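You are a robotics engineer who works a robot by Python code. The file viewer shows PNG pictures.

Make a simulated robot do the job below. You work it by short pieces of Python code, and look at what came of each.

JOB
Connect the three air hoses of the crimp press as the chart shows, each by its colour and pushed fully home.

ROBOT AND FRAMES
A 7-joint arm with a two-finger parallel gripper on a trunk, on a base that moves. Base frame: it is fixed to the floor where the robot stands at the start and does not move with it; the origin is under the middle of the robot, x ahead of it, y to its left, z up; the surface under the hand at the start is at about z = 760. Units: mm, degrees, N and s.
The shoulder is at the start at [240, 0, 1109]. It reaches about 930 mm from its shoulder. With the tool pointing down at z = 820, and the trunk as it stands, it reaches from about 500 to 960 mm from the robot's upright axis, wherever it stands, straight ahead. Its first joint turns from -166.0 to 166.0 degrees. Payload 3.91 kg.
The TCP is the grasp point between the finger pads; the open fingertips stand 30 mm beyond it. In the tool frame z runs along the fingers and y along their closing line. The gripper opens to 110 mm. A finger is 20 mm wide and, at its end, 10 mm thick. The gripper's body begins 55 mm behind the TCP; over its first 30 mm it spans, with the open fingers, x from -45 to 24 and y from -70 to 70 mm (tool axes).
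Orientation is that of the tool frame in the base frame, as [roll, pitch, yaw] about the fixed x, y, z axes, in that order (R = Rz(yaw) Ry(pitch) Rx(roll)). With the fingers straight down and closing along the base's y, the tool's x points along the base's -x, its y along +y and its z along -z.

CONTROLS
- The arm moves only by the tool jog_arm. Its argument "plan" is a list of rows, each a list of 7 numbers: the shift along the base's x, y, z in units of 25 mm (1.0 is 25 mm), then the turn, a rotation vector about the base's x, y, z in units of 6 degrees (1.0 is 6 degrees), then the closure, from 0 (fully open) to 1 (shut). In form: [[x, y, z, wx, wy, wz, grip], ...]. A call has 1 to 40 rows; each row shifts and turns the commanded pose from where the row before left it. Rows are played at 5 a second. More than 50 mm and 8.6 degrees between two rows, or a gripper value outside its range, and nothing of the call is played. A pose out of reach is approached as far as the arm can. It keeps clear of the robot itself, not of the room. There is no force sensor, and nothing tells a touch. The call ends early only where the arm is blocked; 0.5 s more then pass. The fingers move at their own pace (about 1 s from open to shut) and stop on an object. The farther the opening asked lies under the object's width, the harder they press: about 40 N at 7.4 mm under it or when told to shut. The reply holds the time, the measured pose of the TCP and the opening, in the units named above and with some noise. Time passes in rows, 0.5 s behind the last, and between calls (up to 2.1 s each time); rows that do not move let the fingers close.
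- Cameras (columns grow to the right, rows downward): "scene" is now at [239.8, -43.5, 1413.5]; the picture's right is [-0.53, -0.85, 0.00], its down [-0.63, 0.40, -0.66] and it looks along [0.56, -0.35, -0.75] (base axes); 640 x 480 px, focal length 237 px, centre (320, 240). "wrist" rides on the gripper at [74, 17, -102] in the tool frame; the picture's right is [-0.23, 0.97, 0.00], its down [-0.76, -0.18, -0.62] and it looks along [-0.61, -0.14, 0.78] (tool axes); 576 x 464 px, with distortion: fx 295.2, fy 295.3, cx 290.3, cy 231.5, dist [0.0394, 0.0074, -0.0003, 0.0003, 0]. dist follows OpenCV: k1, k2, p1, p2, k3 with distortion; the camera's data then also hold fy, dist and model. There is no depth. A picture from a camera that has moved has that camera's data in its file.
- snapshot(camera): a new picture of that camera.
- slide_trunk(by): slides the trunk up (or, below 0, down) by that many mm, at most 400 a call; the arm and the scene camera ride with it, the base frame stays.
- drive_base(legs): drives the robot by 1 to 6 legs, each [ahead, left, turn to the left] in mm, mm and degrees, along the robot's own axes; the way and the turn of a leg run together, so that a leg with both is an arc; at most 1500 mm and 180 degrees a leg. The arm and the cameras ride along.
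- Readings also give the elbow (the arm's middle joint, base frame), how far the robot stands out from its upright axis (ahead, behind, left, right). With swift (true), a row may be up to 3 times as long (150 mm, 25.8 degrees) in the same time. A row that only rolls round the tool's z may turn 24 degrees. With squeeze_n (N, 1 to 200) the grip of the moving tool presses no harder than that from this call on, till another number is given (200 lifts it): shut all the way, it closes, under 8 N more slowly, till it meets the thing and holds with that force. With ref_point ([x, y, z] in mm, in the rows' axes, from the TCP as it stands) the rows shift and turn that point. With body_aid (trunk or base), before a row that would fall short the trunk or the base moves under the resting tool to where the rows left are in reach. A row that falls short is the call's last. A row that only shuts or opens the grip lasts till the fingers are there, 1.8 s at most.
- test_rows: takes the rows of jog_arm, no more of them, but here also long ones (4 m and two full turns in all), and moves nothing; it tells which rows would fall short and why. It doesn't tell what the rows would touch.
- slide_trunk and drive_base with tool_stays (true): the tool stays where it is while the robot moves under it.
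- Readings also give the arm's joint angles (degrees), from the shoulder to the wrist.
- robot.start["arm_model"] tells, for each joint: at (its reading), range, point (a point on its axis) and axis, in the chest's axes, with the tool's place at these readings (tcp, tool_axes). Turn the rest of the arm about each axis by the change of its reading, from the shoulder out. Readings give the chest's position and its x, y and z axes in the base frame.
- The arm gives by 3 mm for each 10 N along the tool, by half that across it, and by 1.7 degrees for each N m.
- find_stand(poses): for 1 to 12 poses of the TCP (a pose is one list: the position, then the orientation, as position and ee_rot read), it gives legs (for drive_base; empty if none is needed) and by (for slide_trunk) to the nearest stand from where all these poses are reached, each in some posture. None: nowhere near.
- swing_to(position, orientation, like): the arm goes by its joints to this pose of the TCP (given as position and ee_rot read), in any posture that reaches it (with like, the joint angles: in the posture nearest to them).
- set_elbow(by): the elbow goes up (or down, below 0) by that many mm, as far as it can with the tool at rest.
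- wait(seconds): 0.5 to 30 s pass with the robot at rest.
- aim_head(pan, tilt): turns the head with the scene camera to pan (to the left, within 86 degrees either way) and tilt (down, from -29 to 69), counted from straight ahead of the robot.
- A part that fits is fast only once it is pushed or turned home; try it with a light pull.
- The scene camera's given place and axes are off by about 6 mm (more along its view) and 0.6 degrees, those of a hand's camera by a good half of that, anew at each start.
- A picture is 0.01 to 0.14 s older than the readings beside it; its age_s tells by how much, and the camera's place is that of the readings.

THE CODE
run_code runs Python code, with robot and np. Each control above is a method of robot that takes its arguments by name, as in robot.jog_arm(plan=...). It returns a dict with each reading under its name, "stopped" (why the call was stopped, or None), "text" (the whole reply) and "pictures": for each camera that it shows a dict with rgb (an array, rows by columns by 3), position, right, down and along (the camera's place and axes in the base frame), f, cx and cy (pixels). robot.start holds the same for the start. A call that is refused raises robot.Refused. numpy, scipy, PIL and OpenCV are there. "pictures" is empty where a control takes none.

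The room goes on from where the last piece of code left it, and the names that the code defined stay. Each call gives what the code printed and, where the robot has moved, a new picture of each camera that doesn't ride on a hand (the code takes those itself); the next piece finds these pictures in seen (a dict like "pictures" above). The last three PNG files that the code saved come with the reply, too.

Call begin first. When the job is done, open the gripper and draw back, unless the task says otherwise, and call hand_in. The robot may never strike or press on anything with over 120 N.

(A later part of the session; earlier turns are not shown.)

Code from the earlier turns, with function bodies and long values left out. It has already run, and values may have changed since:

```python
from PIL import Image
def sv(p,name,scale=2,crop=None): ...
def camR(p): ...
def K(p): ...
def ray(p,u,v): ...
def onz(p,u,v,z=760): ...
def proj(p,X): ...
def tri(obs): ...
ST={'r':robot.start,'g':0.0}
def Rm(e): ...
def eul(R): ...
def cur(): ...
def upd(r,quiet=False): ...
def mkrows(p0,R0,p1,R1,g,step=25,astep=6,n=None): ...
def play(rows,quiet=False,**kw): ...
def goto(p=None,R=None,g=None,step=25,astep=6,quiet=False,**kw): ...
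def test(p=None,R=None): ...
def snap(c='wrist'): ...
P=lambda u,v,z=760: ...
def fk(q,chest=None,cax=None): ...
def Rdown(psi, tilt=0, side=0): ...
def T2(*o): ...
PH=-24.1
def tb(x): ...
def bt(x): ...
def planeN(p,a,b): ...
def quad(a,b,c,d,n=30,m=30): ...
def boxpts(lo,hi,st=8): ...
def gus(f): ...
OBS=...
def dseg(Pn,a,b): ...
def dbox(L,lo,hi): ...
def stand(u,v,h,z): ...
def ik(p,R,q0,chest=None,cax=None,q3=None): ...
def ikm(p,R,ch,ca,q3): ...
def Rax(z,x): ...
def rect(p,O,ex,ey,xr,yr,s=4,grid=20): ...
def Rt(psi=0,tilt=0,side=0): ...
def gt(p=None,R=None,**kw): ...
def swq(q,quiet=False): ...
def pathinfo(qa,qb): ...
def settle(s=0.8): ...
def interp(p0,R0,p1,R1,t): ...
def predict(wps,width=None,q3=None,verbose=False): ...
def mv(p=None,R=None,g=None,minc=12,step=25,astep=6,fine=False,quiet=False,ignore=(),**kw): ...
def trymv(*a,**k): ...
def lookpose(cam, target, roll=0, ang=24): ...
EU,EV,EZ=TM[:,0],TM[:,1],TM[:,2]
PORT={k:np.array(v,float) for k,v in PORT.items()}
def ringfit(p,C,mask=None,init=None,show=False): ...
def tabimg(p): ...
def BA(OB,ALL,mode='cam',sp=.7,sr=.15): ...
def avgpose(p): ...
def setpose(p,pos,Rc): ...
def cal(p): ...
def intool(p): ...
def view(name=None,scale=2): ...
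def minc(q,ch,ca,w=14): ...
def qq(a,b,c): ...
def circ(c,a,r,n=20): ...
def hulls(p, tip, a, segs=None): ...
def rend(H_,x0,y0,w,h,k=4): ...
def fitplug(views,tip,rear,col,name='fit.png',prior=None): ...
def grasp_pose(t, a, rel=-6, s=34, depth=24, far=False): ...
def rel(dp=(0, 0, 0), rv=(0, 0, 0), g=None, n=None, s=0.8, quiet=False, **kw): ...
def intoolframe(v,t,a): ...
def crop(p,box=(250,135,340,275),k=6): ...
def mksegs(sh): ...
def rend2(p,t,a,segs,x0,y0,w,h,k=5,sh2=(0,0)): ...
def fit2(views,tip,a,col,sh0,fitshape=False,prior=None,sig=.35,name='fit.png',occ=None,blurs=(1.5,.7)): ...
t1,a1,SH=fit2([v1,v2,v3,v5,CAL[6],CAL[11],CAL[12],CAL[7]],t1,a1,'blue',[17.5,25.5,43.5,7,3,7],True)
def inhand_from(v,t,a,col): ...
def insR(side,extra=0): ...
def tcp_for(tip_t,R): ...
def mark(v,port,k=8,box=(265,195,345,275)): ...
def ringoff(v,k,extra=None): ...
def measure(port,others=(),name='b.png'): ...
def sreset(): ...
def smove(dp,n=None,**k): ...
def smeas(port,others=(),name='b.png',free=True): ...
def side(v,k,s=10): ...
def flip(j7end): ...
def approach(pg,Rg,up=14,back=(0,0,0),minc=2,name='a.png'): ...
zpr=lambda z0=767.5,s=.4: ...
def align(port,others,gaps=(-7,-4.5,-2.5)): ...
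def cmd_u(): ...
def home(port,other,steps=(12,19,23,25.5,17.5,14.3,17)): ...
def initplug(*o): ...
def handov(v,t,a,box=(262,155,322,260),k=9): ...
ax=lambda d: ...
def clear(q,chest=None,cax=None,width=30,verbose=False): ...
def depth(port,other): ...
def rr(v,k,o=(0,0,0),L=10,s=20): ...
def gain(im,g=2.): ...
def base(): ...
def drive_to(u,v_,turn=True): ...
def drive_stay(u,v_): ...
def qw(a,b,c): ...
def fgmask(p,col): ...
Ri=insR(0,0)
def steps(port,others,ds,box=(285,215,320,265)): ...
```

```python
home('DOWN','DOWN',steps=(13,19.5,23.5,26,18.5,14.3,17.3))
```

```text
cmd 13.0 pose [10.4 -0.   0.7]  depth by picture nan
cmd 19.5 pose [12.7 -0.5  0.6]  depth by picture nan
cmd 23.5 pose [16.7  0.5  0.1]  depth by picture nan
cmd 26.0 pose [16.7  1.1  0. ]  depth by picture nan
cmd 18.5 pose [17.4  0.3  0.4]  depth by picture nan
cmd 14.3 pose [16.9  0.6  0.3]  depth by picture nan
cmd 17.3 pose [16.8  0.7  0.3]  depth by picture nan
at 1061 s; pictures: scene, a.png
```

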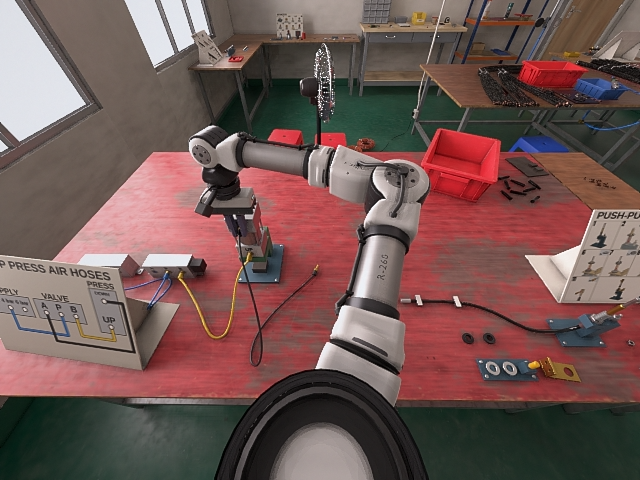

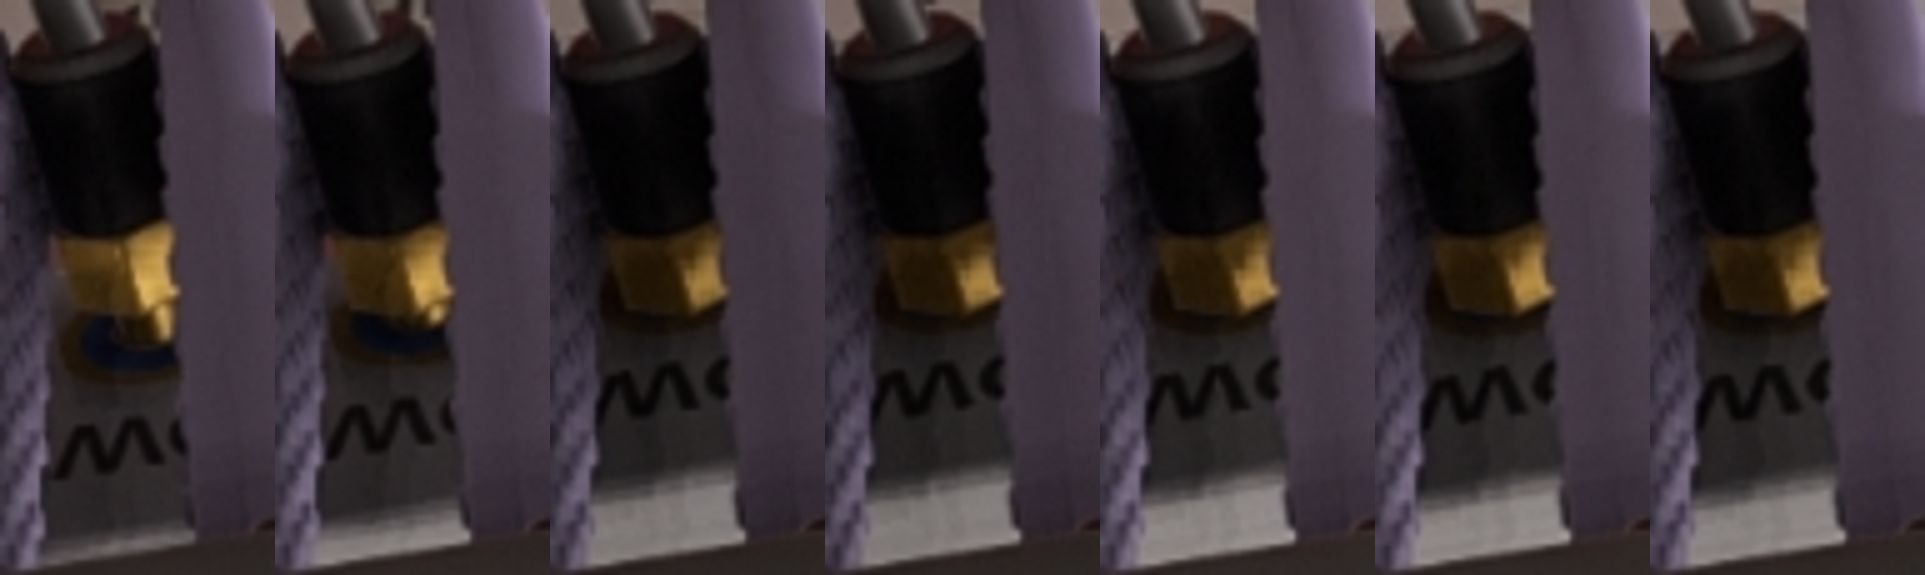

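```python
rel(g=.77,n=2);HELD=False
rel([-4,0,0])
a,R=cur()
mv(tb(a-R[:,2]*50),minc=1)
mv([740,35,1115],Rt(0,-5,0),minc=5)
mv([790,25,1125],Rt(0,-5,0),minc=20)
v=view('w.png')
Image.fromarray(np.vstack([side(v,'DOWN',12),side(v,'UP',12)])).save('a.png')
```

```text
at [ 730.9   32.3 1035.5] w 25.3 stop None q [ 26. 100. -87. 100. 105. -93.  74.] min ('press', ('plug', -1))
at [ 726.9   32.7 1035.5] w 25.3 stop None q [ 26. 100. -86. 100. 105. -93.  75.] min ('press', ('fing', 3))
at [ 730.9   34.3 1085.1] err [-0.   1.5 -0.2] rerr [0. 0. 0.] w 25.3 q [ 26. 103. -83.  97. 108. -97.  74.] min ('press', ('fing', 13))
at [ 739.2   34.8 1114.7] err [-0.8 -0.2 -0.3] rerr [ 0.  -0.  -0.1] w 25.3 q [ 24. 106. -81.  93. 111. -99.  72.] min ('press', ('fing', 44))
at [ 789.1   24.  1124.3] err [-0.9 -1.  -0.7] rerr [-0.1 -0.1 -0.1] w 25.3 q [  22.  106.  -82.   82.  109. -102.   64.] min ('press', ('fing', 52))
at 1070 s; pictures: scene, w.png, a.png
```

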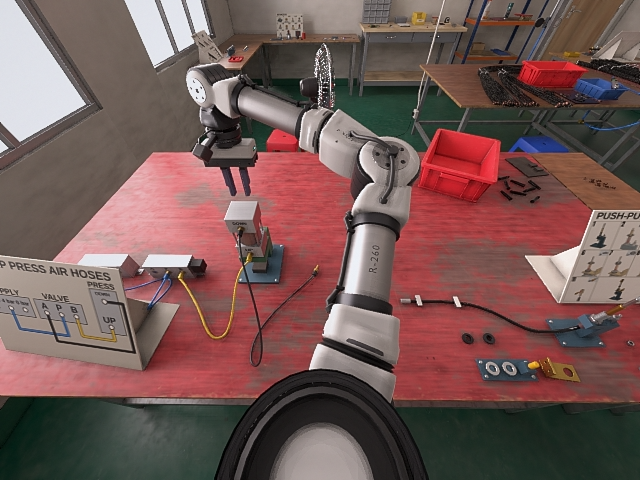

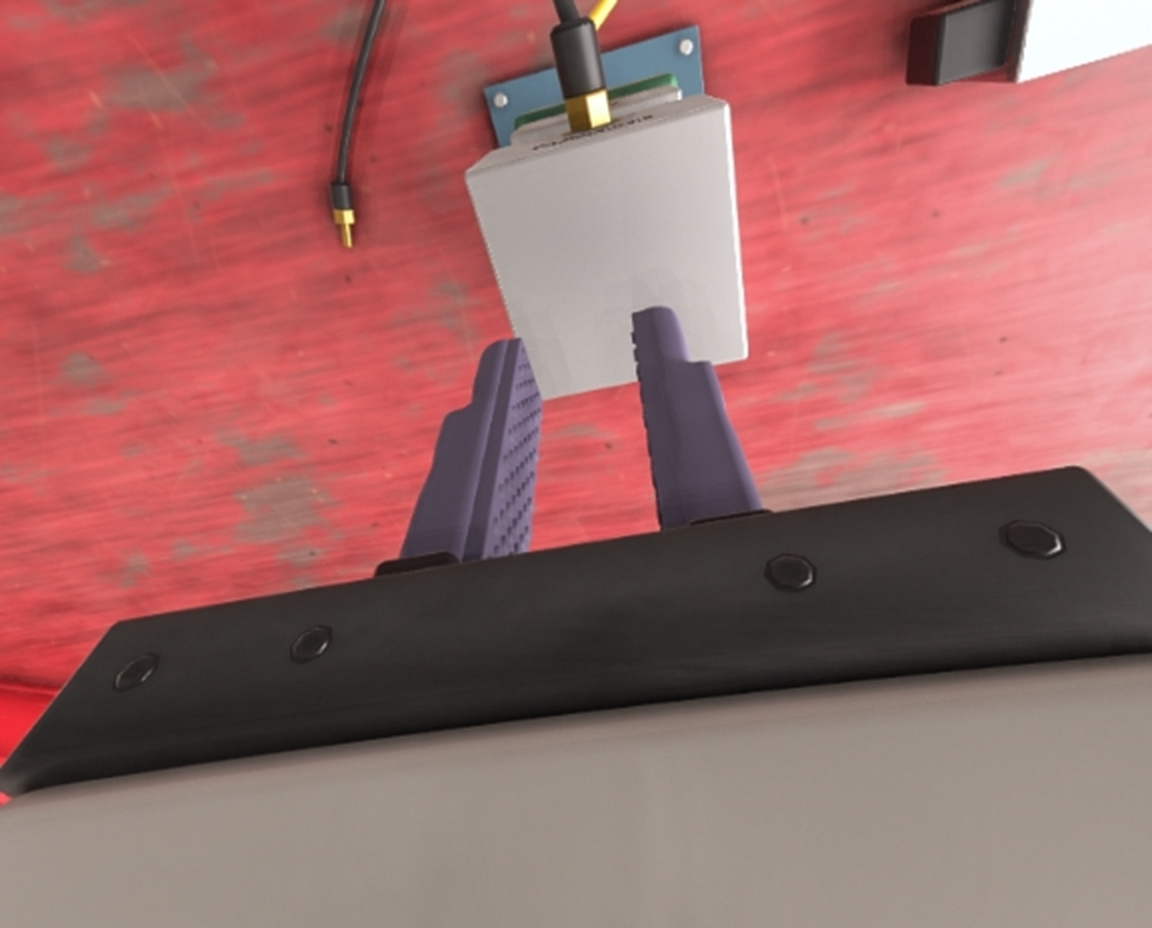

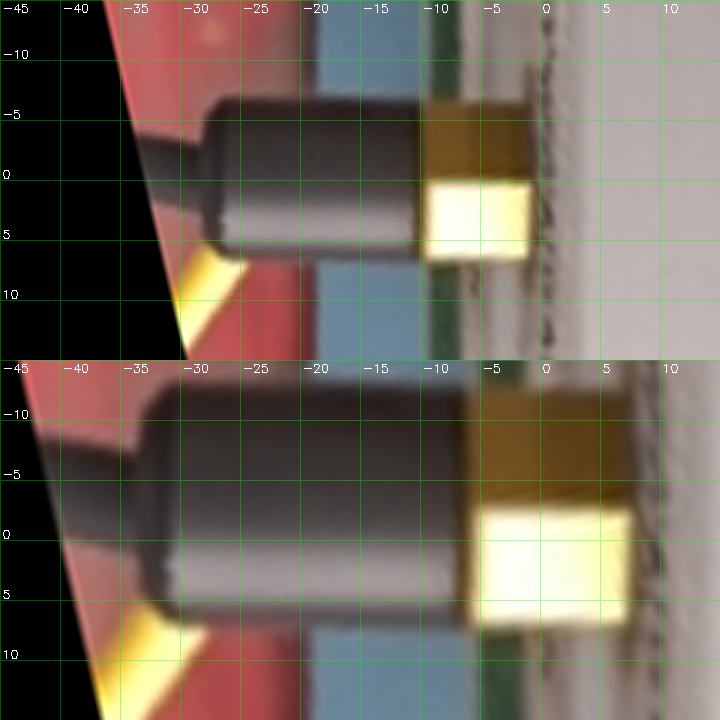

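```python
k2=tb(onz(v,343/2,215/2,767));print(k2)
HELD=True
for (bu,bv) in [(45,-50),(48,50),(48,130)]:
  ch,ca=stand(bu,bv,PH,1166)
  for tl in (5,8):
    HA=ax(tl);HT=np.array([0,0,24.])-HA*35.5
    for sd in (0,10,20):
        R=insR(sd,0);out=[]
        for d in (-10,17.5):
            pp=tcp_for(PORT['A']+[d,0,0],R)
            q,e=ik(bt(pp),R,np.array([0,95,-120,70,105,-65,70.]),ch,ca,-120);c=clear(q,ch,ca,width=14)
            out.append((c['chart'],c['press'],c['supply'],round(e,1)))
        print(bu,bv,tl,sd,out,q.round())
HELD=False
```

```text
[ 776.  -161.4  767. ]
45 -50 5 0 [(('cam', 8), ('fore', 98), ('body', 53), np.float64(0.0)), (('cam', 29), ('fore', 93), ('body', 51), np.float64(0.0))] [ -15.   93. -120.   64.  113.  -67.   72.]
45 -50 5 10 [(('cam', 1), ('fore', 77), ('body', 69), np.float64(0.0)), (('cam', 27), ('fore', 71), ('body', 68), np.float64(0.0))] [  -9.   95. -120.   72.  114.  -55.   71.]
45 -50 5 20 [(('cam', 1), ('fore', 58), ('fing', 85), np.float64(0.0)), (('cam', 28), ('fore', 52), ('fing', 79), np.float64(0.0))] [  -3.   95. -120.   78.  115.  -44.   68.]
45 -50 8 0 [(('cam', 11), ('fore', 95), ('body', 50), np.float64(0.0)), (('cam', 36), ('fore', 91), ('body', 49), np.float64(0.0))] [ -16.   93. -120.   60.  117.  -68.   68.]
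45 -50 8 10 [(('cam', 8), ('fore', 73), ('body', 67), np.float64(0.0)), (('cam', 35), ('fore', 68), ('body', 67), np.float64(0.0))] [  -9.   94. -120.   69.  118.  -57.   67.]
45 -50 8 20 [(('cam', 8), ('fore', 55), ('body', 84), np.float64(0.0)), (('cam', 35), ('fore', 48), ('fing', 79), np.float64(0.0))] [  -4.   94. -120.   75.  121.  -46.   63.]
48 50 5 0 [(('cam', 8), ('fore', 104), ('body', 53), np.float64(0.0)), (('cam', 29), ('fore', 99), ('body', 51), np.float64(0.0))] [   1.   97. -120.   83.  108.  -63.   75.]
48 50 5 10 [(('cam', 1), ('fore', 83), ('body', 69), np.float64(0.0)), (('cam', 27), ('fore', 78), ('body', 68), np.float64(0.0))] [   6.   98. -120.   89.  109.  -52.   72.]
48 50 5 20 [(('cam', 1), ('fore', 64), ('fing', 85), np.float64(0.0)), (('cam', 28), ('fore', 58), ('fing', 79), np.float64(0.0))] [  12.   97. -120.   93.  110.  -42.   68.]
48 50 8 0 [(('cam', 11), ('fore', 100), ('body', 50), np.float64(0.0)), (('cam', 36), ('fore', 96), ('body', 49), np.float64(0.0))] [   0.   97. -120.   81.  111.  -64.   72.]
48 50 8 10 [(('cam', 8), ('fore', 80), ('body', 67), np.float64(0.0)), (('cam', 35), ('fore', 75), ('body', 67), np.float64(0.0))] [   6.   97. -120.   86.  113.  -54.   68.]
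48 50 8 20 [(('cam', 8), ('fore', 60), ('body', 84), np.float64(0.0)), (('cam', 35), ('fore', 55), ('fing', 79), np.float64(0.0))] [  11.   96. -120.   90.  116.  -44.   62.]
48 130 5 0 [(('cam', 8), ('fore', 111), ('body', 53), np.float64(0.0)), (('cam', 29), ('fore', 107), ('body', 51), np.float64(0.0))] [  12.   99. -120.   94.  104.  -61.   74.]
48 130 5 10 [(('cam', 1), ('fore', 90), ('body', 69), np.float64(0.0)), (('cam', 27), ('fore', 86), ('body', 68), np.float64(0.0))] [  18.   99. -120.   98.  105.  -51.   70.]
48 130 5 20 [(('cam', 1), ('fore', 72), ('fing', 85), np.float64(0.0)), (('cam', 28), ('fore', 67), ('fing', 79), np.float64(0.0))] [  23.   98. -120.  100.  108.  -42.   63.]
48 130 8 0 [(('cam', 11), ('fore', 108), ('body', 50), np.float64(0.0)), (('cam', 36), ('fore', 105), ('body', 49), np.float64(0.0))] [  12.   98. -120.   91.  108.  -63.   71.]
48 130 8 10 [(('cam', 8), ('fore', 87), ('body', 67), np.float64(0.0)), (('cam', 35), ('fore', 83), ('body', 67), np.float64(0.0))] [  17.   99. -120.   95.  110.  -53.   66.]
48 130 8 20 [(('cam', 8), ('fore', 68), ('body', 84), np.float64(0.0)), (('cam', 35), ('fore', 63), ('fing', 79), np.float64(0.0))] [  23.   97. -120.   98.  114.  -44.   58.]
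at 1070 s; pictures: none, as the robot has not moved
```

```python
O=OBS['chart'];print(O.shape)
ch,ca=stand(48,50,PH,1166)
HELD=True
for tl,s_ in ((8,35.5),(10,37),(12,37.5)):
    HA=ax(tl);HT=np.array([0,0,24.])-HA*s_
    for sd in (-15,-8,0,8,15):
        R=insR(sd,0);out=[]
        for d in (-10,-5,17.5):
            pp=tcp_for(PORT['A']+[d,0,0],R)
            q,e=ik(bt(pp),R,np.array([0,95,-120,70,105,-65,70.]),ch,ca,-120);c=clear(q,ch,ca,width=14)
            out.append((c['chart'],c['supply'][1],c['valve']))
        print(tl,sd,out)
HELD=False
```

```text
(9680, 3)
8 -15 [(('cam', 23), 25, ('plug', 11)), (('cam', 28), 24, ('plug', 6)), (('cam', 47), 23, ('plug', -2))]
8 -8 [(('cam', 22), 37, ('plug', 11)), (('cam', 26), 36, ('plug', 6)), (('cam', 44), 35, ('plug', -2))]
8 0 [(('cam', 11), 50, ('plug', 11)), (('cam', 15), 50, ('plug', 6)), (('cam', 36), 49, ('plug', -2))]
8 8 [(('cam', 8), 64, ('plug', 11)), (('cam', 13), 63, ('plug', 6)), (('cam', 35), 63, ('plug', -2))]
8 15 [(('cam', 8), 76, ('plug', 11)), (('cam', 13), 75, ('plug', 6)), (('cam', 35), 75, ('plug', -2))]
10 -15 [(('cam', 26), 24, ('plug', 11)), (('cam', 30), 22, ('plug', 6)), (('cam', 50), 22, ('plug', -2))]
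10 -8 [(('cam', 25), 35, ('plug', 11)), (('cam', 29), 35, ('plug', 6)), (('cam', 47), 34, ('plug', -2))]
10 0 [(('cam', 14), 49, ('plug', 11)), (('cam', 18), 48, ('plug', 6)), (('cam', 39), 48, ('plug', -2))]
10 8 [(('cam', 11), 63, ('plug', 11)), (('cam', 16), 62, ('plug', 6)), (('cam', 38), 62, ('plug', -2))]
10 15 [(('cam', 12), 74, ('plug', 11)), (('cam', 16), 74, ('plug', 6)), (('cam', 38), 74, ('plug', -2))]
12 -15 [(('cam', 30), 22, ('plug', 11)), (('cam', 34), 21, ('plug', 6)), (('cam', 54), 21, ('plug', -2))]
12 -8 [(('cam', 29), 34, ('plug', 11)), (('cam', 33), 33, ('plug', 6)), (('cam', 51), 33, ('plug', -2))]
12 0 [(('cam', 19), 48, ('plug', 11)), (('cam', 23), 47, ('plug', 6)), (('cam', 44), 47, ('plug', -2))]
12 8 [(('cam', 16), 61, ('plug', 11)), (('cam', 21), 61, ('plug', 6)), (('cam', 43), 61, ('plug', -2))]
12 15 [(('cam', 17), 73, ('plug', 11)), (('cam', 21), 73, ('plug', 6)), (('cam', 43), 73, ('plug', -2))]
at 1070 s; pictures: none, as the robot has not moved
```

```python
mv([780,-190,1120],Rt(0,0,0),g=.71,minc=30)
V=[]
for i,cam in enumerate((k2+[-30,-115,165],k2+[-80,-10,185],k2+[-85,60,175])):
    pp,R=lookpose(cam,k2,ang=16);mv(pp,R,minc=20);V.append(view('w%d.png'%i));print(tb(ST['r']['elbow']))
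```

```text
at [ 783.9 -190.7 1119.8] err [ 3.9 -0.7 -0.2] rerr [ 0.2  0.1 -0. ] w 31.6 q [  52.  103.  -77.   98.  105. -101.   50.] min ('press', ('fing', 167))
at [ 785.2 -179.7  859.5] err [-3.5  0.2 -1.5] rerr [ 0.3 -0.2  0.1] w 31.6 q [ 62.  75. -93. 104.  85. -74. -33.] min ('table', ('body', 110))
[ 485.7 -471.6 1059.6]
at [ 784.9 -175.1  863.4] err [0.7 2.5 2.8] rerr [0.2 0.3 0.1] w 31.6 q [ 55.  77. -94. 107.  71. -85.  46.] min ('press', ('body', 100))
[ 513.9 -447.5 1072.4]
at [ 762.2 -172.2  861.1] err [ 1.4 -0.6 -1.1] rerr [-0.2 -0.1 -0.3] w 31.6 q [ 54.  73. -95. 114.  58. -95.  96.] min ('press', ('body', 81))
[ 514.2 -437.3 1052.5]
at 1083 s; pictures: scene, w0.png, w1.png, w2.png
```

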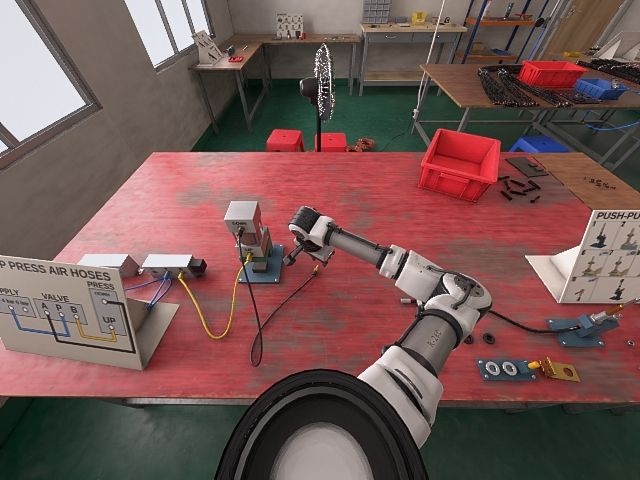

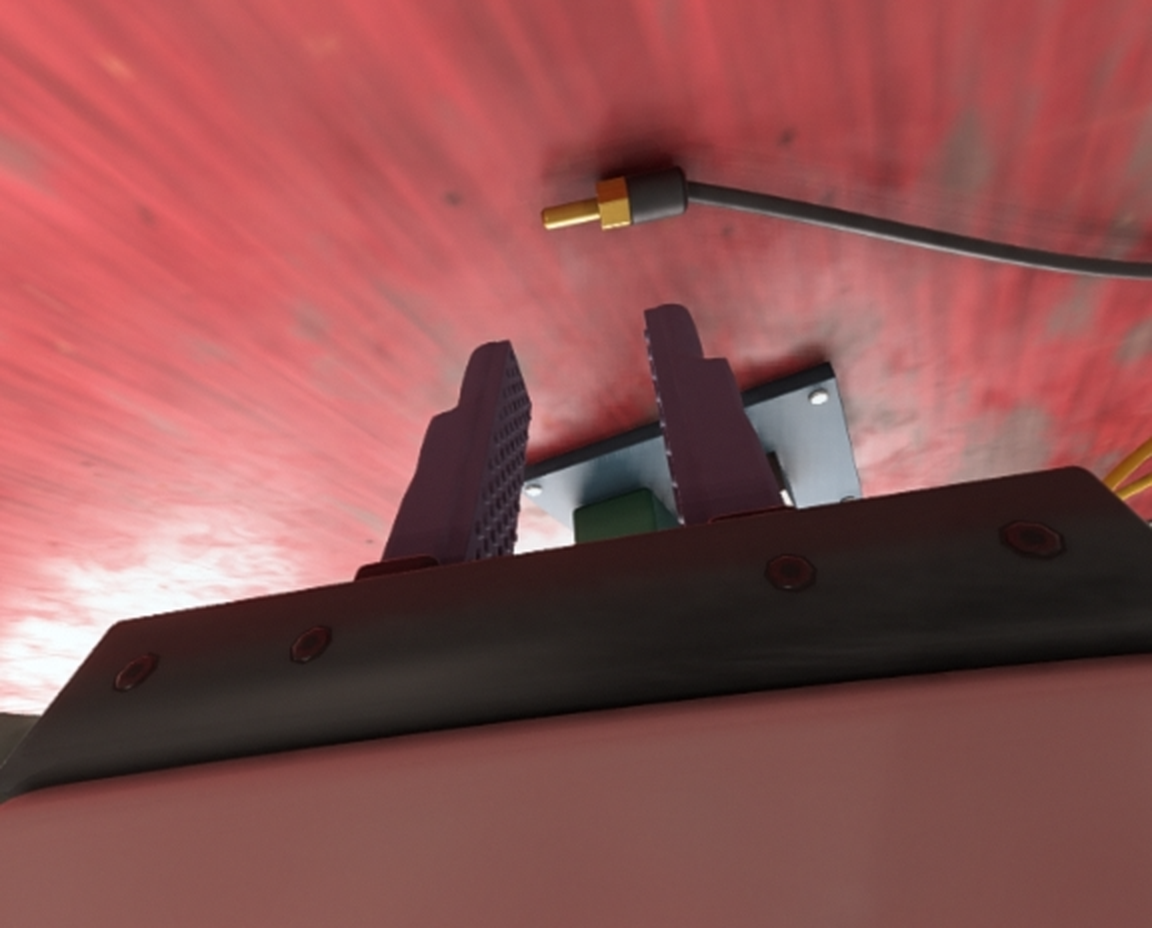

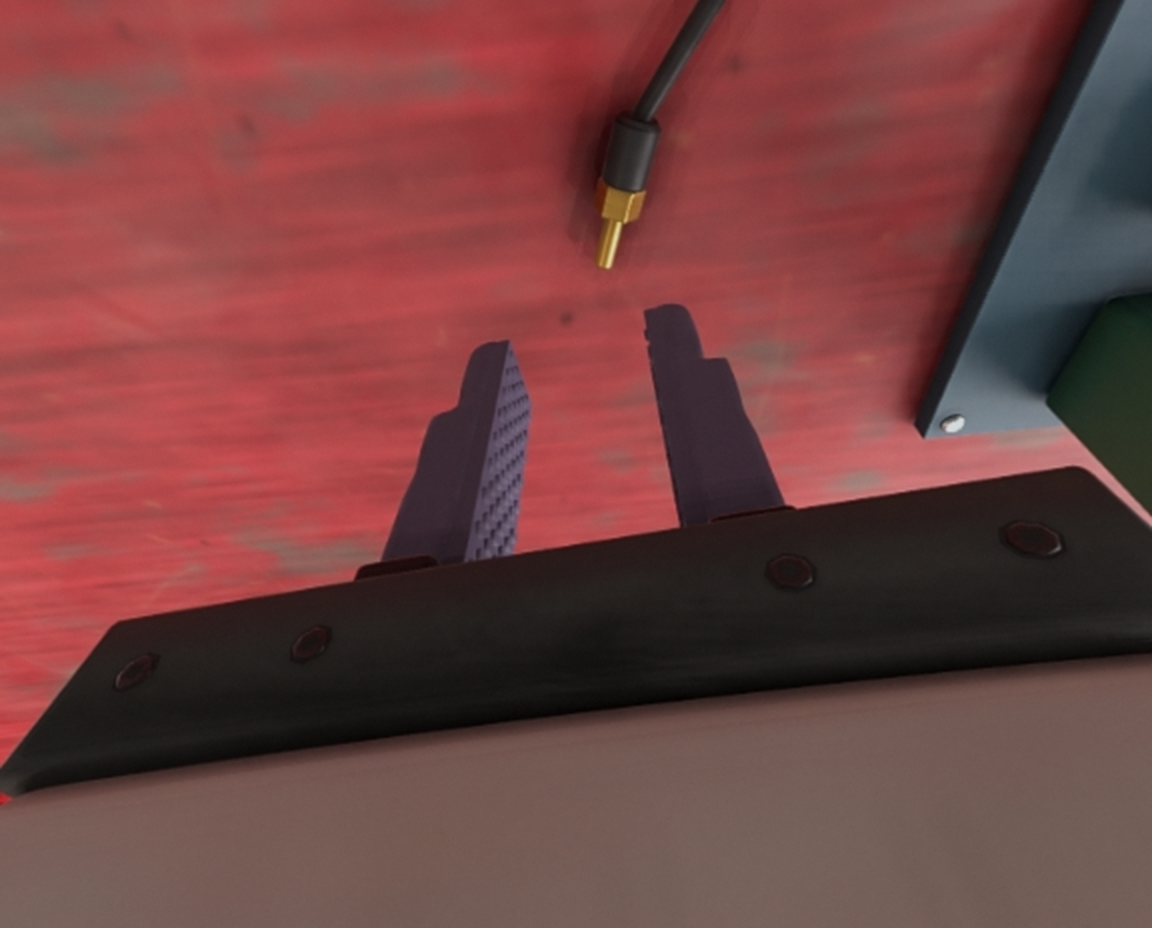

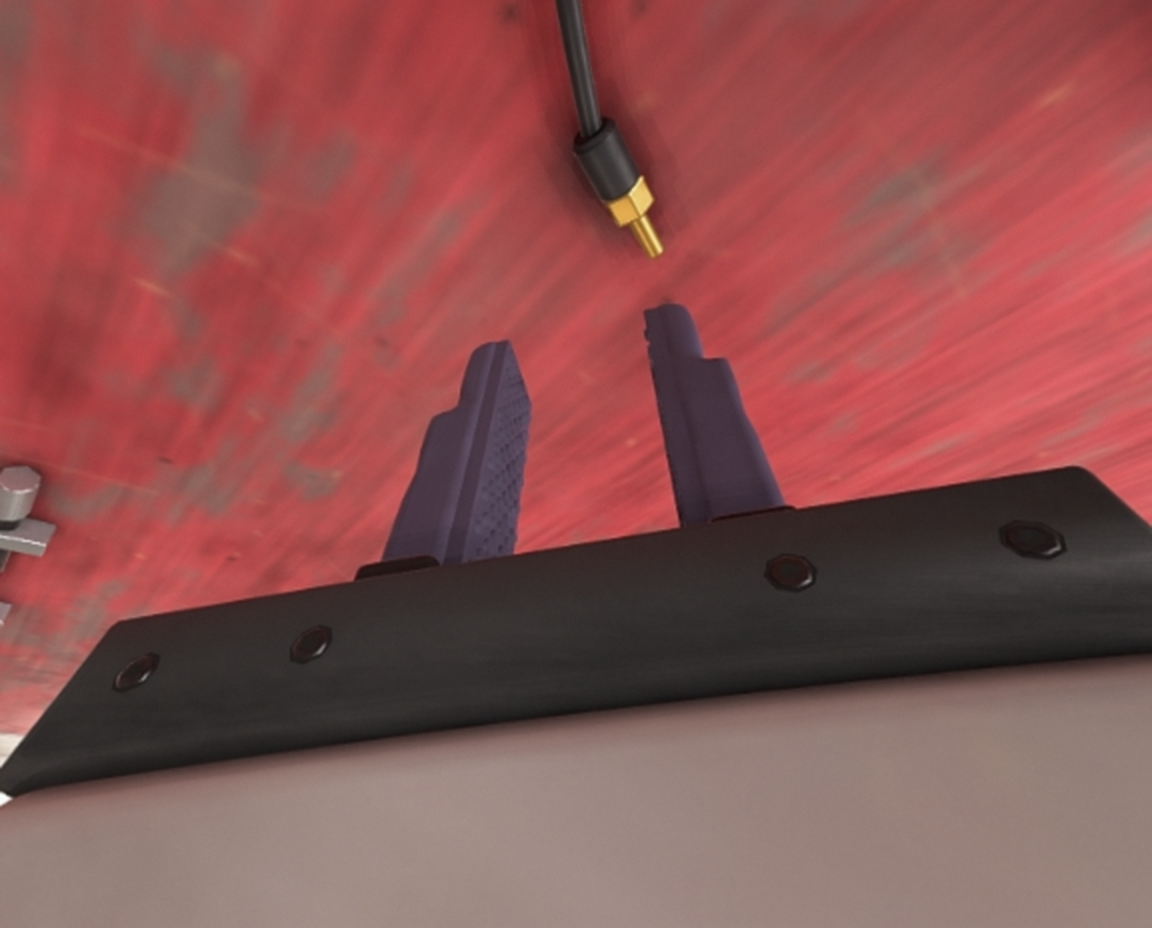

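```python
t,a=initplug((V[0],545,219,684,190),(V[1],605,264,638,122),(V[2],656,253,592,133))
t,a,_=fit2(V,t,a,'black',SH,False,prior=zpr(),blurs=(2.5,1.5,.7))
r=robot.set_elbow(by=130);upd(r,True);settle()
pg,Rg=grasp_pose(t,a,-8,36,23)
print(tb(pg),min((pg+Rg@np.array([x,0,30]))[2] for x in(-10,10)))
```

```text
tip [ 796.9 -167.6  769. ] grip pt [ 764.3 -156.5  767.2] heading -18.8 pitch 3.0 shape [17.94, 26.34, 44.81, 7.07, 3.63, 7.25] shifts [-0.2 -0.9  0.9 -0.7  0.2 -0.3]
[ 764.8 -156.7  790.1] 759.294094637222
at 1085 s; pictures: scene, fit.png
```

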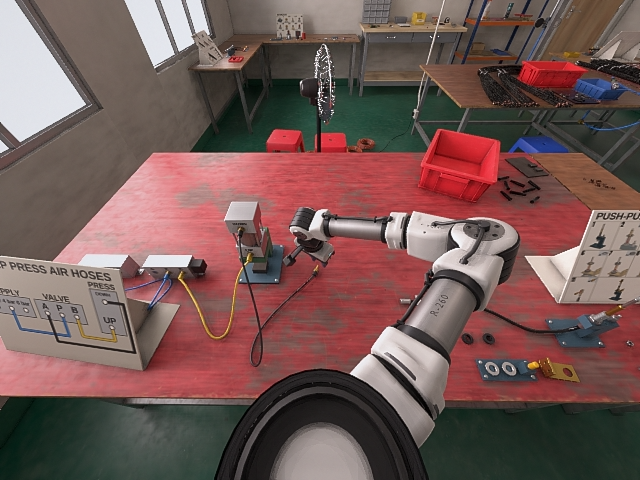

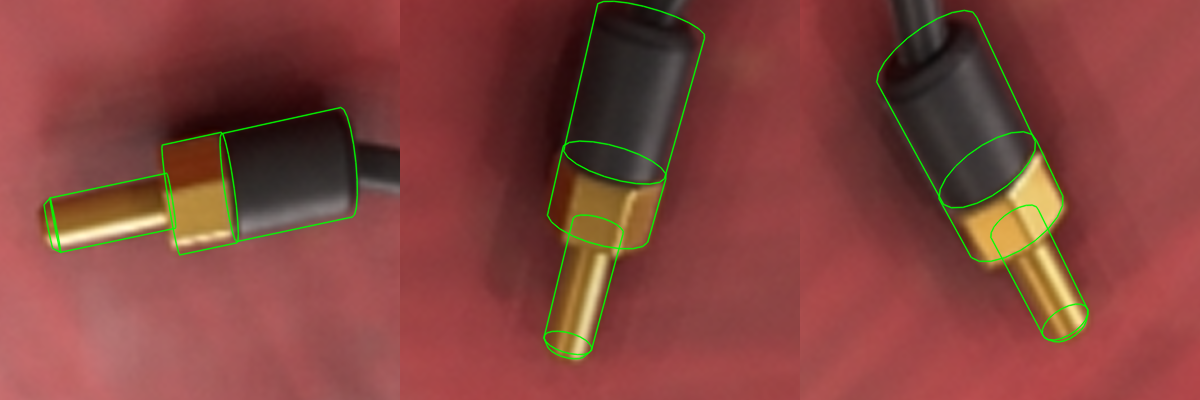

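```python
c=tb(t+a*22)
pp,R=lookpose(c+[-45,-140,105],c,ang=16)
print(pp,predict([(bt(pp),R)]))
mv(pp,R,minc=20);V.append(view('w.png'));print(tb(ST['r']['elbow']))
t2,a2,_=fit2(V,t,a,'black',SH,False,prior=zpr(),blurs=(1.5,.7))
Image.fromarray(rect(V[-1],t2,a2*[1,1,0]/np.linalg.norm(a2[:2]),-EZ,(-8,55),(-15,15),16,5)).save('a.png')
```

```text
[ 784.5 -190.2  839.1] ({'chart': ('cam', 361), 'press': ('body', 87), 'valve': ('body', 328), 'supply': ('cam', 577), 'table': ('body', 52)}, np.float64(2.975589901804812e-12), array([  67.7,   82.6, -108. ,  102.4,  108. ,  -44.8,  -49.6]))
at [ 783.7 -189.5  837.9] err [-0.8  0.7 -1.2] rerr [-0.2  0.1  0. ] w 31.6 q [  68.   84. -109.  103.  109.  -44.  -49.] min ('table', ('body', 51))
[ 454.5 -497.5 1108.5]
tip [ 797.1 -167.1  767.6] grip pt [ 764.6 -155.7  767.2] heading -19.4 pitch 0.8 shape [17.94, 26.34, 44.81, 7.07, 3.63, 7.25] shifts [-0.2 -1.1  0.2 -0.8 -0.6  0.4 -0.3  0.8]
at 1090 s; pictures: scene, w.png, fit.png, a.png
```

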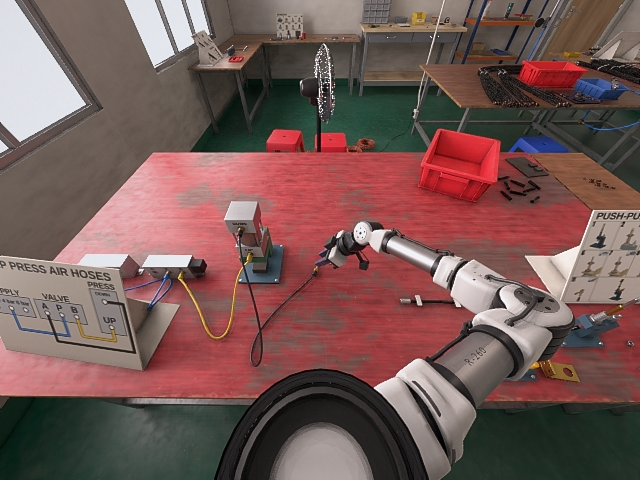

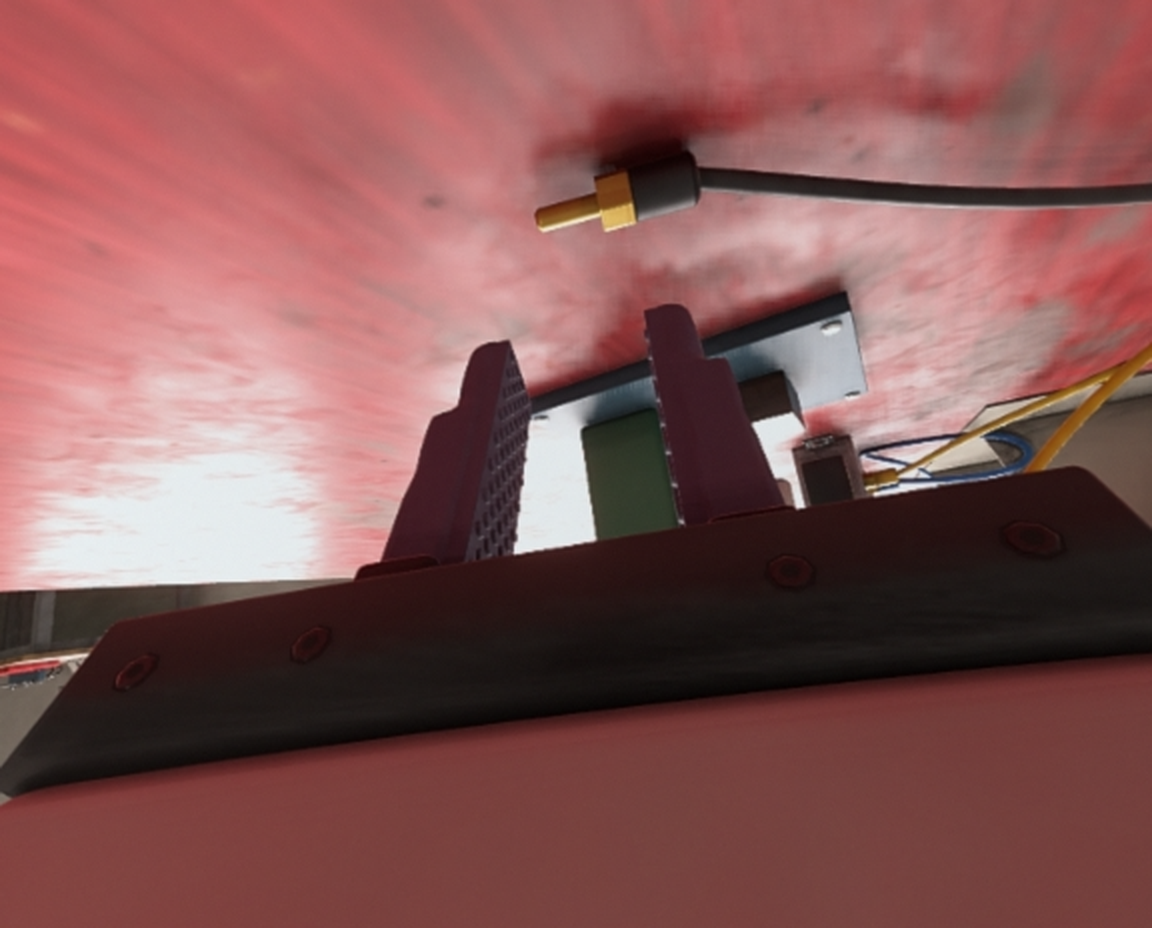

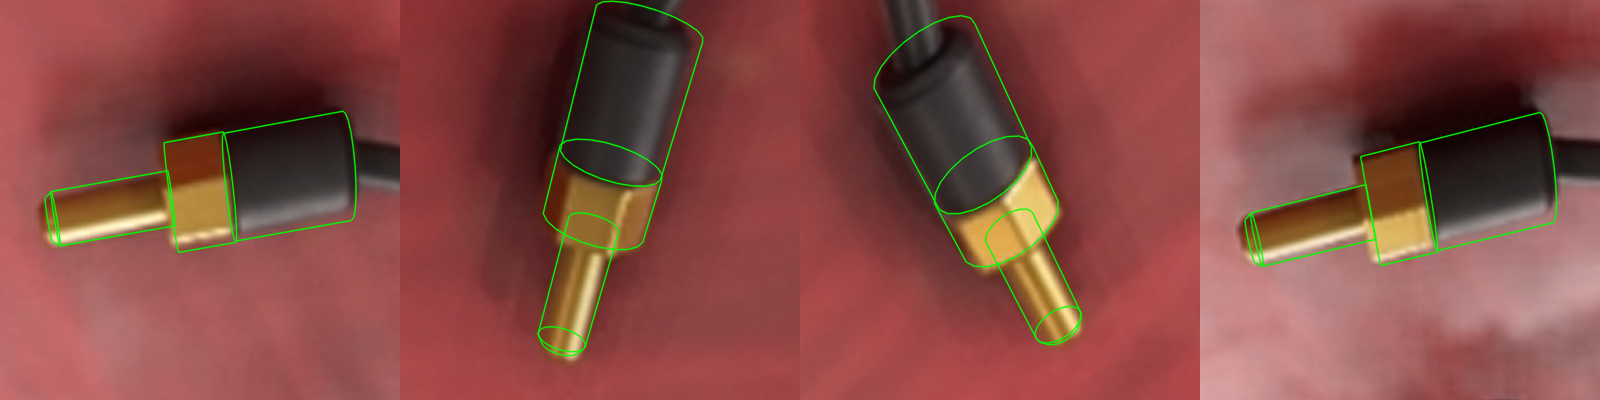

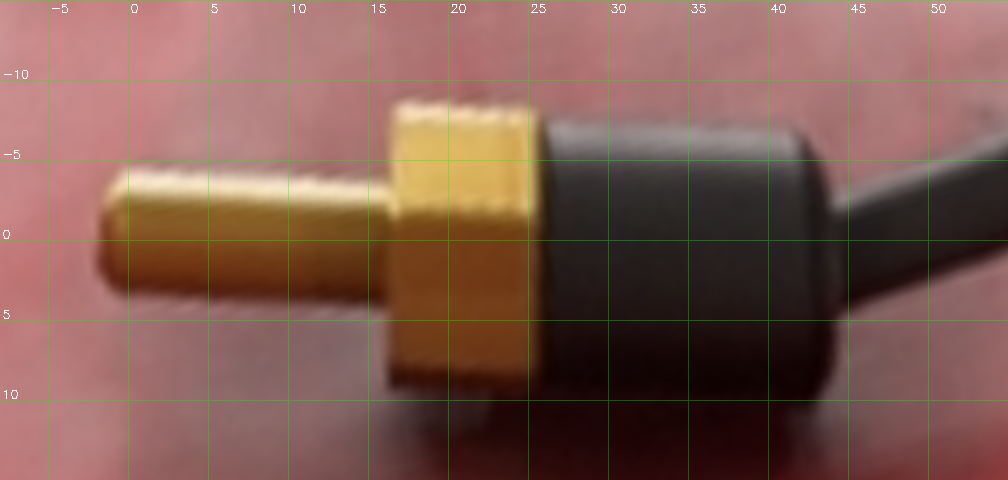

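```python
c=(t+a*30+t2+a2*30)/2;a=a*.55+a2*.45;a/=np.linalg.norm(a);t=c-a*30;print(tb(t),tb(a))
pg,Rg=grasp_pose(t,a,-8,36,24.3)
print(tb(pg),min((pg+Rg@np.array([x,0,30]))[2] for x in(-10,10)))
mv(tb(pg)+[0,0,70],Rg,g=.71,minc=25)
r=robot.set_elbow(by=40);upd(r,True);settle()
v=approach(pg,Rg,up=18)
print(intoolframe(v,t,a))
```

```text
[ 797.  -167.4  768.4] [-0.9  0.3 -0. ]
[ 765.5 -156.4  791.3] 760.4201877319307
at [ 764.6 -156.8  862.4] err [-0.9 -0.3  1.1] rerr [0.  0.1 0.5] w 31.6 q [  41.  108. -120.  101.  111.  -60.   67.] min ('press', ('body', 80))
at [ 765.4 -156.9  807.3] err [-0.1 -0.4 -2. ] rerr [ 0.   0.1 -0.1] w 31.6 q [  38.  104. -127.   98.  108.  -55.   68.] min ('press', ('body', 76))
at [ 765.1 -155.9  792.1] w 31.6 stop None q [  37.  102. -128.   97.  107.  -54.   68.] min ('table', ('body', 75))
tcp err [0.2 1.1 0.4]
(array([-35.9,  -1.1,  19.6]), array([ 1. , -0. ,  0.1]))
at 1102 s; pictures: scene, a.png
```

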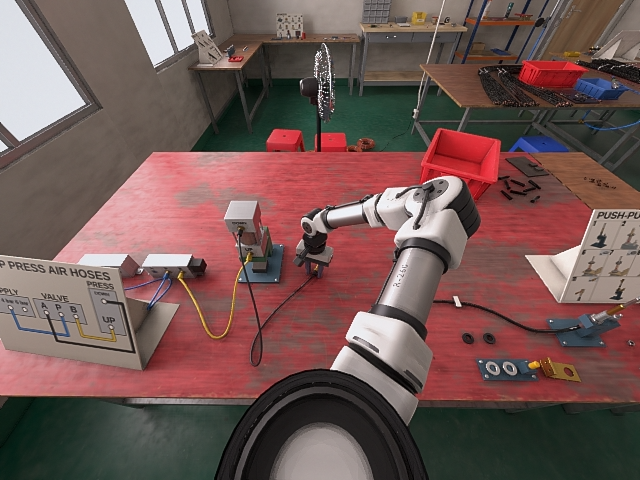

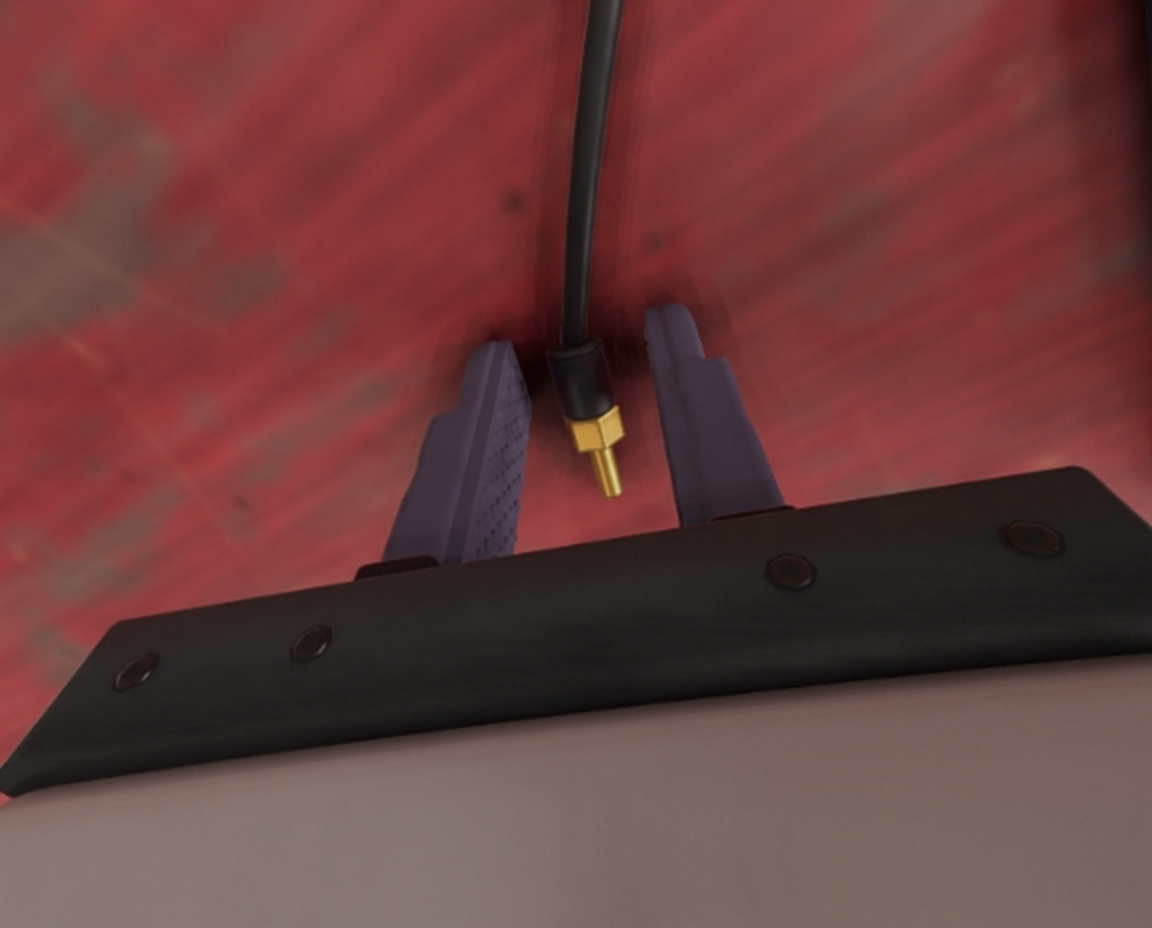

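```python
v0=v
rel(g=1,n=2,squeeze_n=14,s=1.5)
rel(g=1,n=2,squeeze_n=200,s=1.)
v1=view();ht,ha=intoolframe(v1,t,a);print(ht,ha,np.degrees(np.arctan2(ha[2],ha[0])))
HT=np.array([ht[0],0,ht[2]]);HA=ax(np.degrees(np.arctan2(ha[2],ha[0])))
rel([0,0,25],n=5)
v2=view('w.png')
Image.fromarray(np.hstack([gain(handov(x,HT,HA),1.7) for x in (v0,v1,v2)])).save('a.png')
```

```text
at [ 764.7 -156.8  791.5] w 13.3 stop None q [  37.  102. -128.   97.  107.  -54.   68.] min ('table', ('body', 74))
at [ 764.7 -156.8  791.5] w 12.4 stop None q [  37.  102. -128.   97.  107.  -54.   68.] min ('table', ('body', 74))
[-35.9   0.8  19.7] [ 1.  -0.   0.1] 8.071689990769631
at [ 765.1 -157.6  816.4] w 12.4 stop None q [  39.  105. -125.   99.  108.  -56.   68.] min ('press', ('body', 77))
at 1109 s; pictures: scene, w.png, a.png
```

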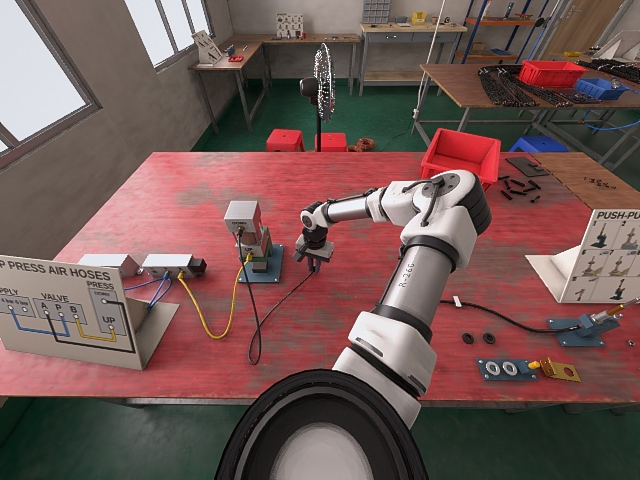

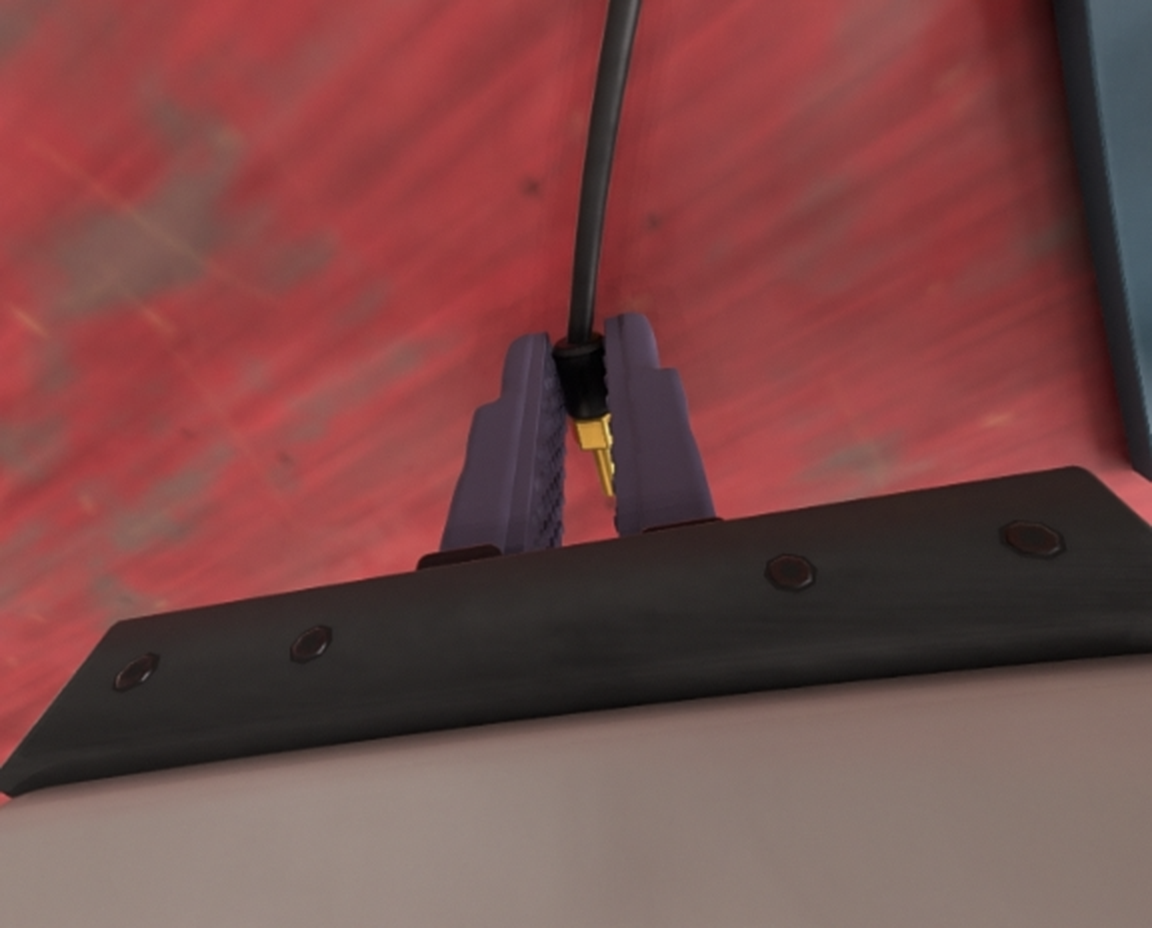

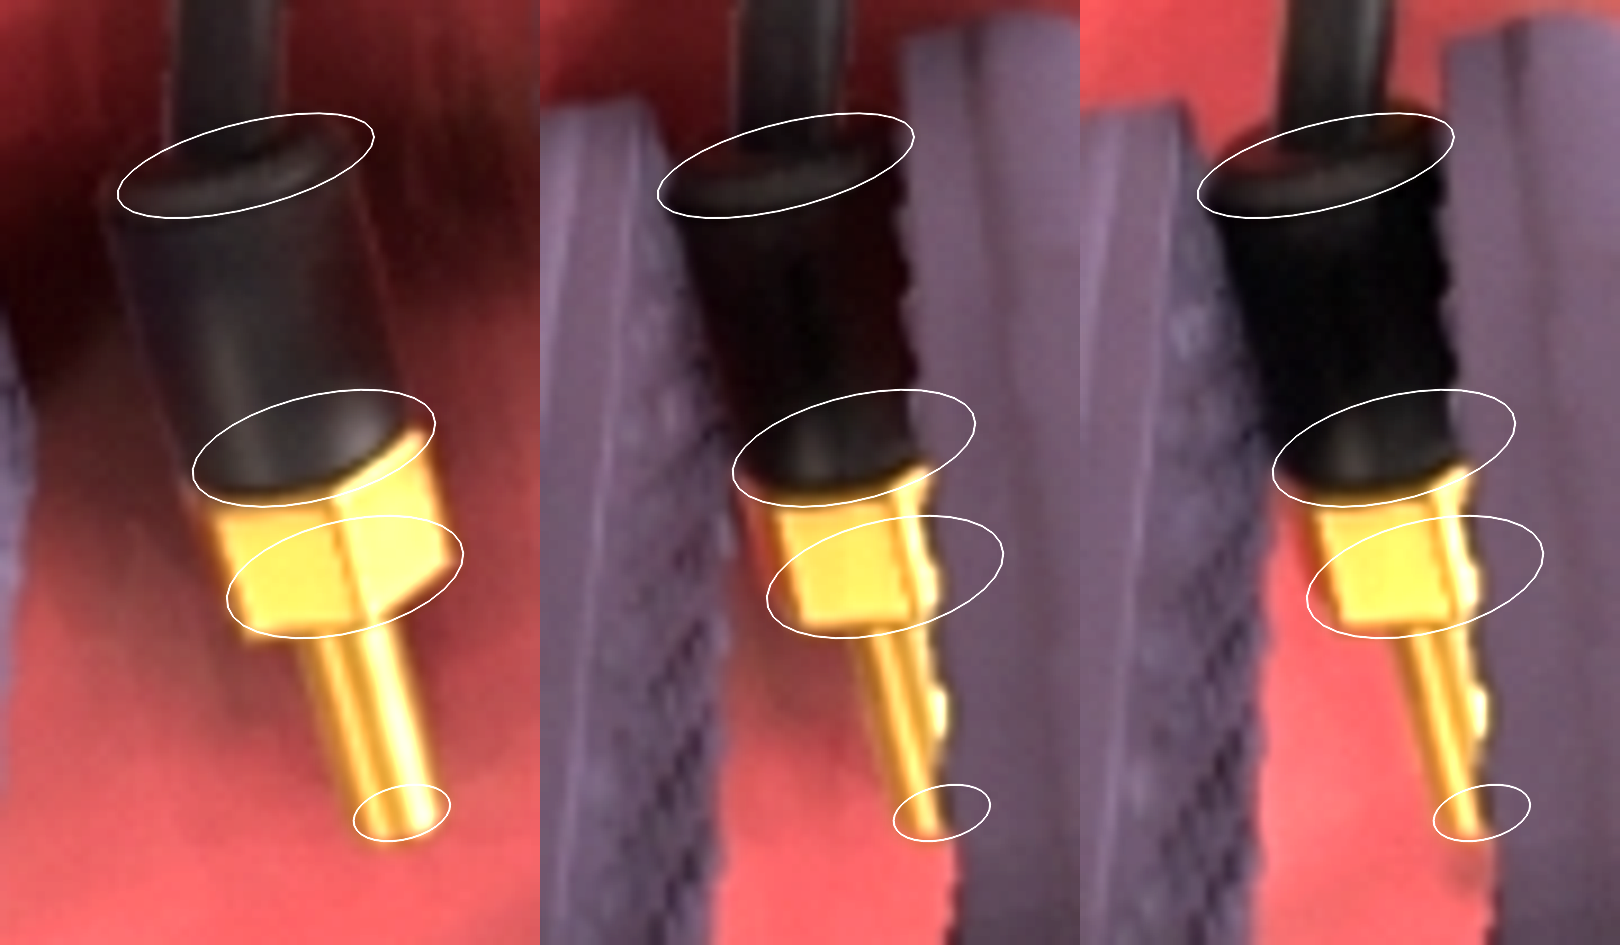

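```python
HT=np.array([-35.7,0,19.9]);HA=ax(8.0);HELD=True
path=[((690,-160,930),-15,0),((610,-150,1080),-10,8),((570,-110,1230),-5,20),((560,35,1300),0,26),((550,170,1270),0,24)]
print(predict([(bt(np.array(x,float)),Rt(ps,tl,0)) for x,ps,tl in path]))
for x,ps,tl in path[:3]: mv(x,Rt(ps,tl,0),minc=30,step=12,astep=3)
p=snap('scene');sv(p,'s0.png',4,(160,170,400,400));v=view('w.png')
```

```text
({'chart': ('fing', 236), 'press': ('body', 79), 'valve': ('body', 315), 'supply': ('fing', 537), 'table': ('body', 123)}, np.float64(0.004207050920041144), array([  -0.2,  117.9,  -63.5,  104. ,  101.2, -115. ,  108.3]))
at [ 689.9 -158.6  931.6] err [-0.1  1.4  1.6] rerr [ 0.1 -0.1  0. ] w 12.4 q [  56.  108. -104.  123.   99.  -68.   79.] min ('press', ('body', 94))
at [ 608.7 -150.2 1080.4] err [-1.3 -0.2  0.4] rerr [-0.3  0.2 -0.3] w 12.4 q [ 68. 109. -72. 138. 108. -86.  84.] min ('press', ('body', 162))
at [ 571.2 -111.6 1229.4] err [ 1.2 -1.6 -0.6] rerr [ 0.3 -0.1  0.2] w 12.4 q [ 65. 116. -46. 133. 119. -98.  86.] min ('press', ('fing', 242))
at 1123 s; pictures: scene, s0.png, w.png
```

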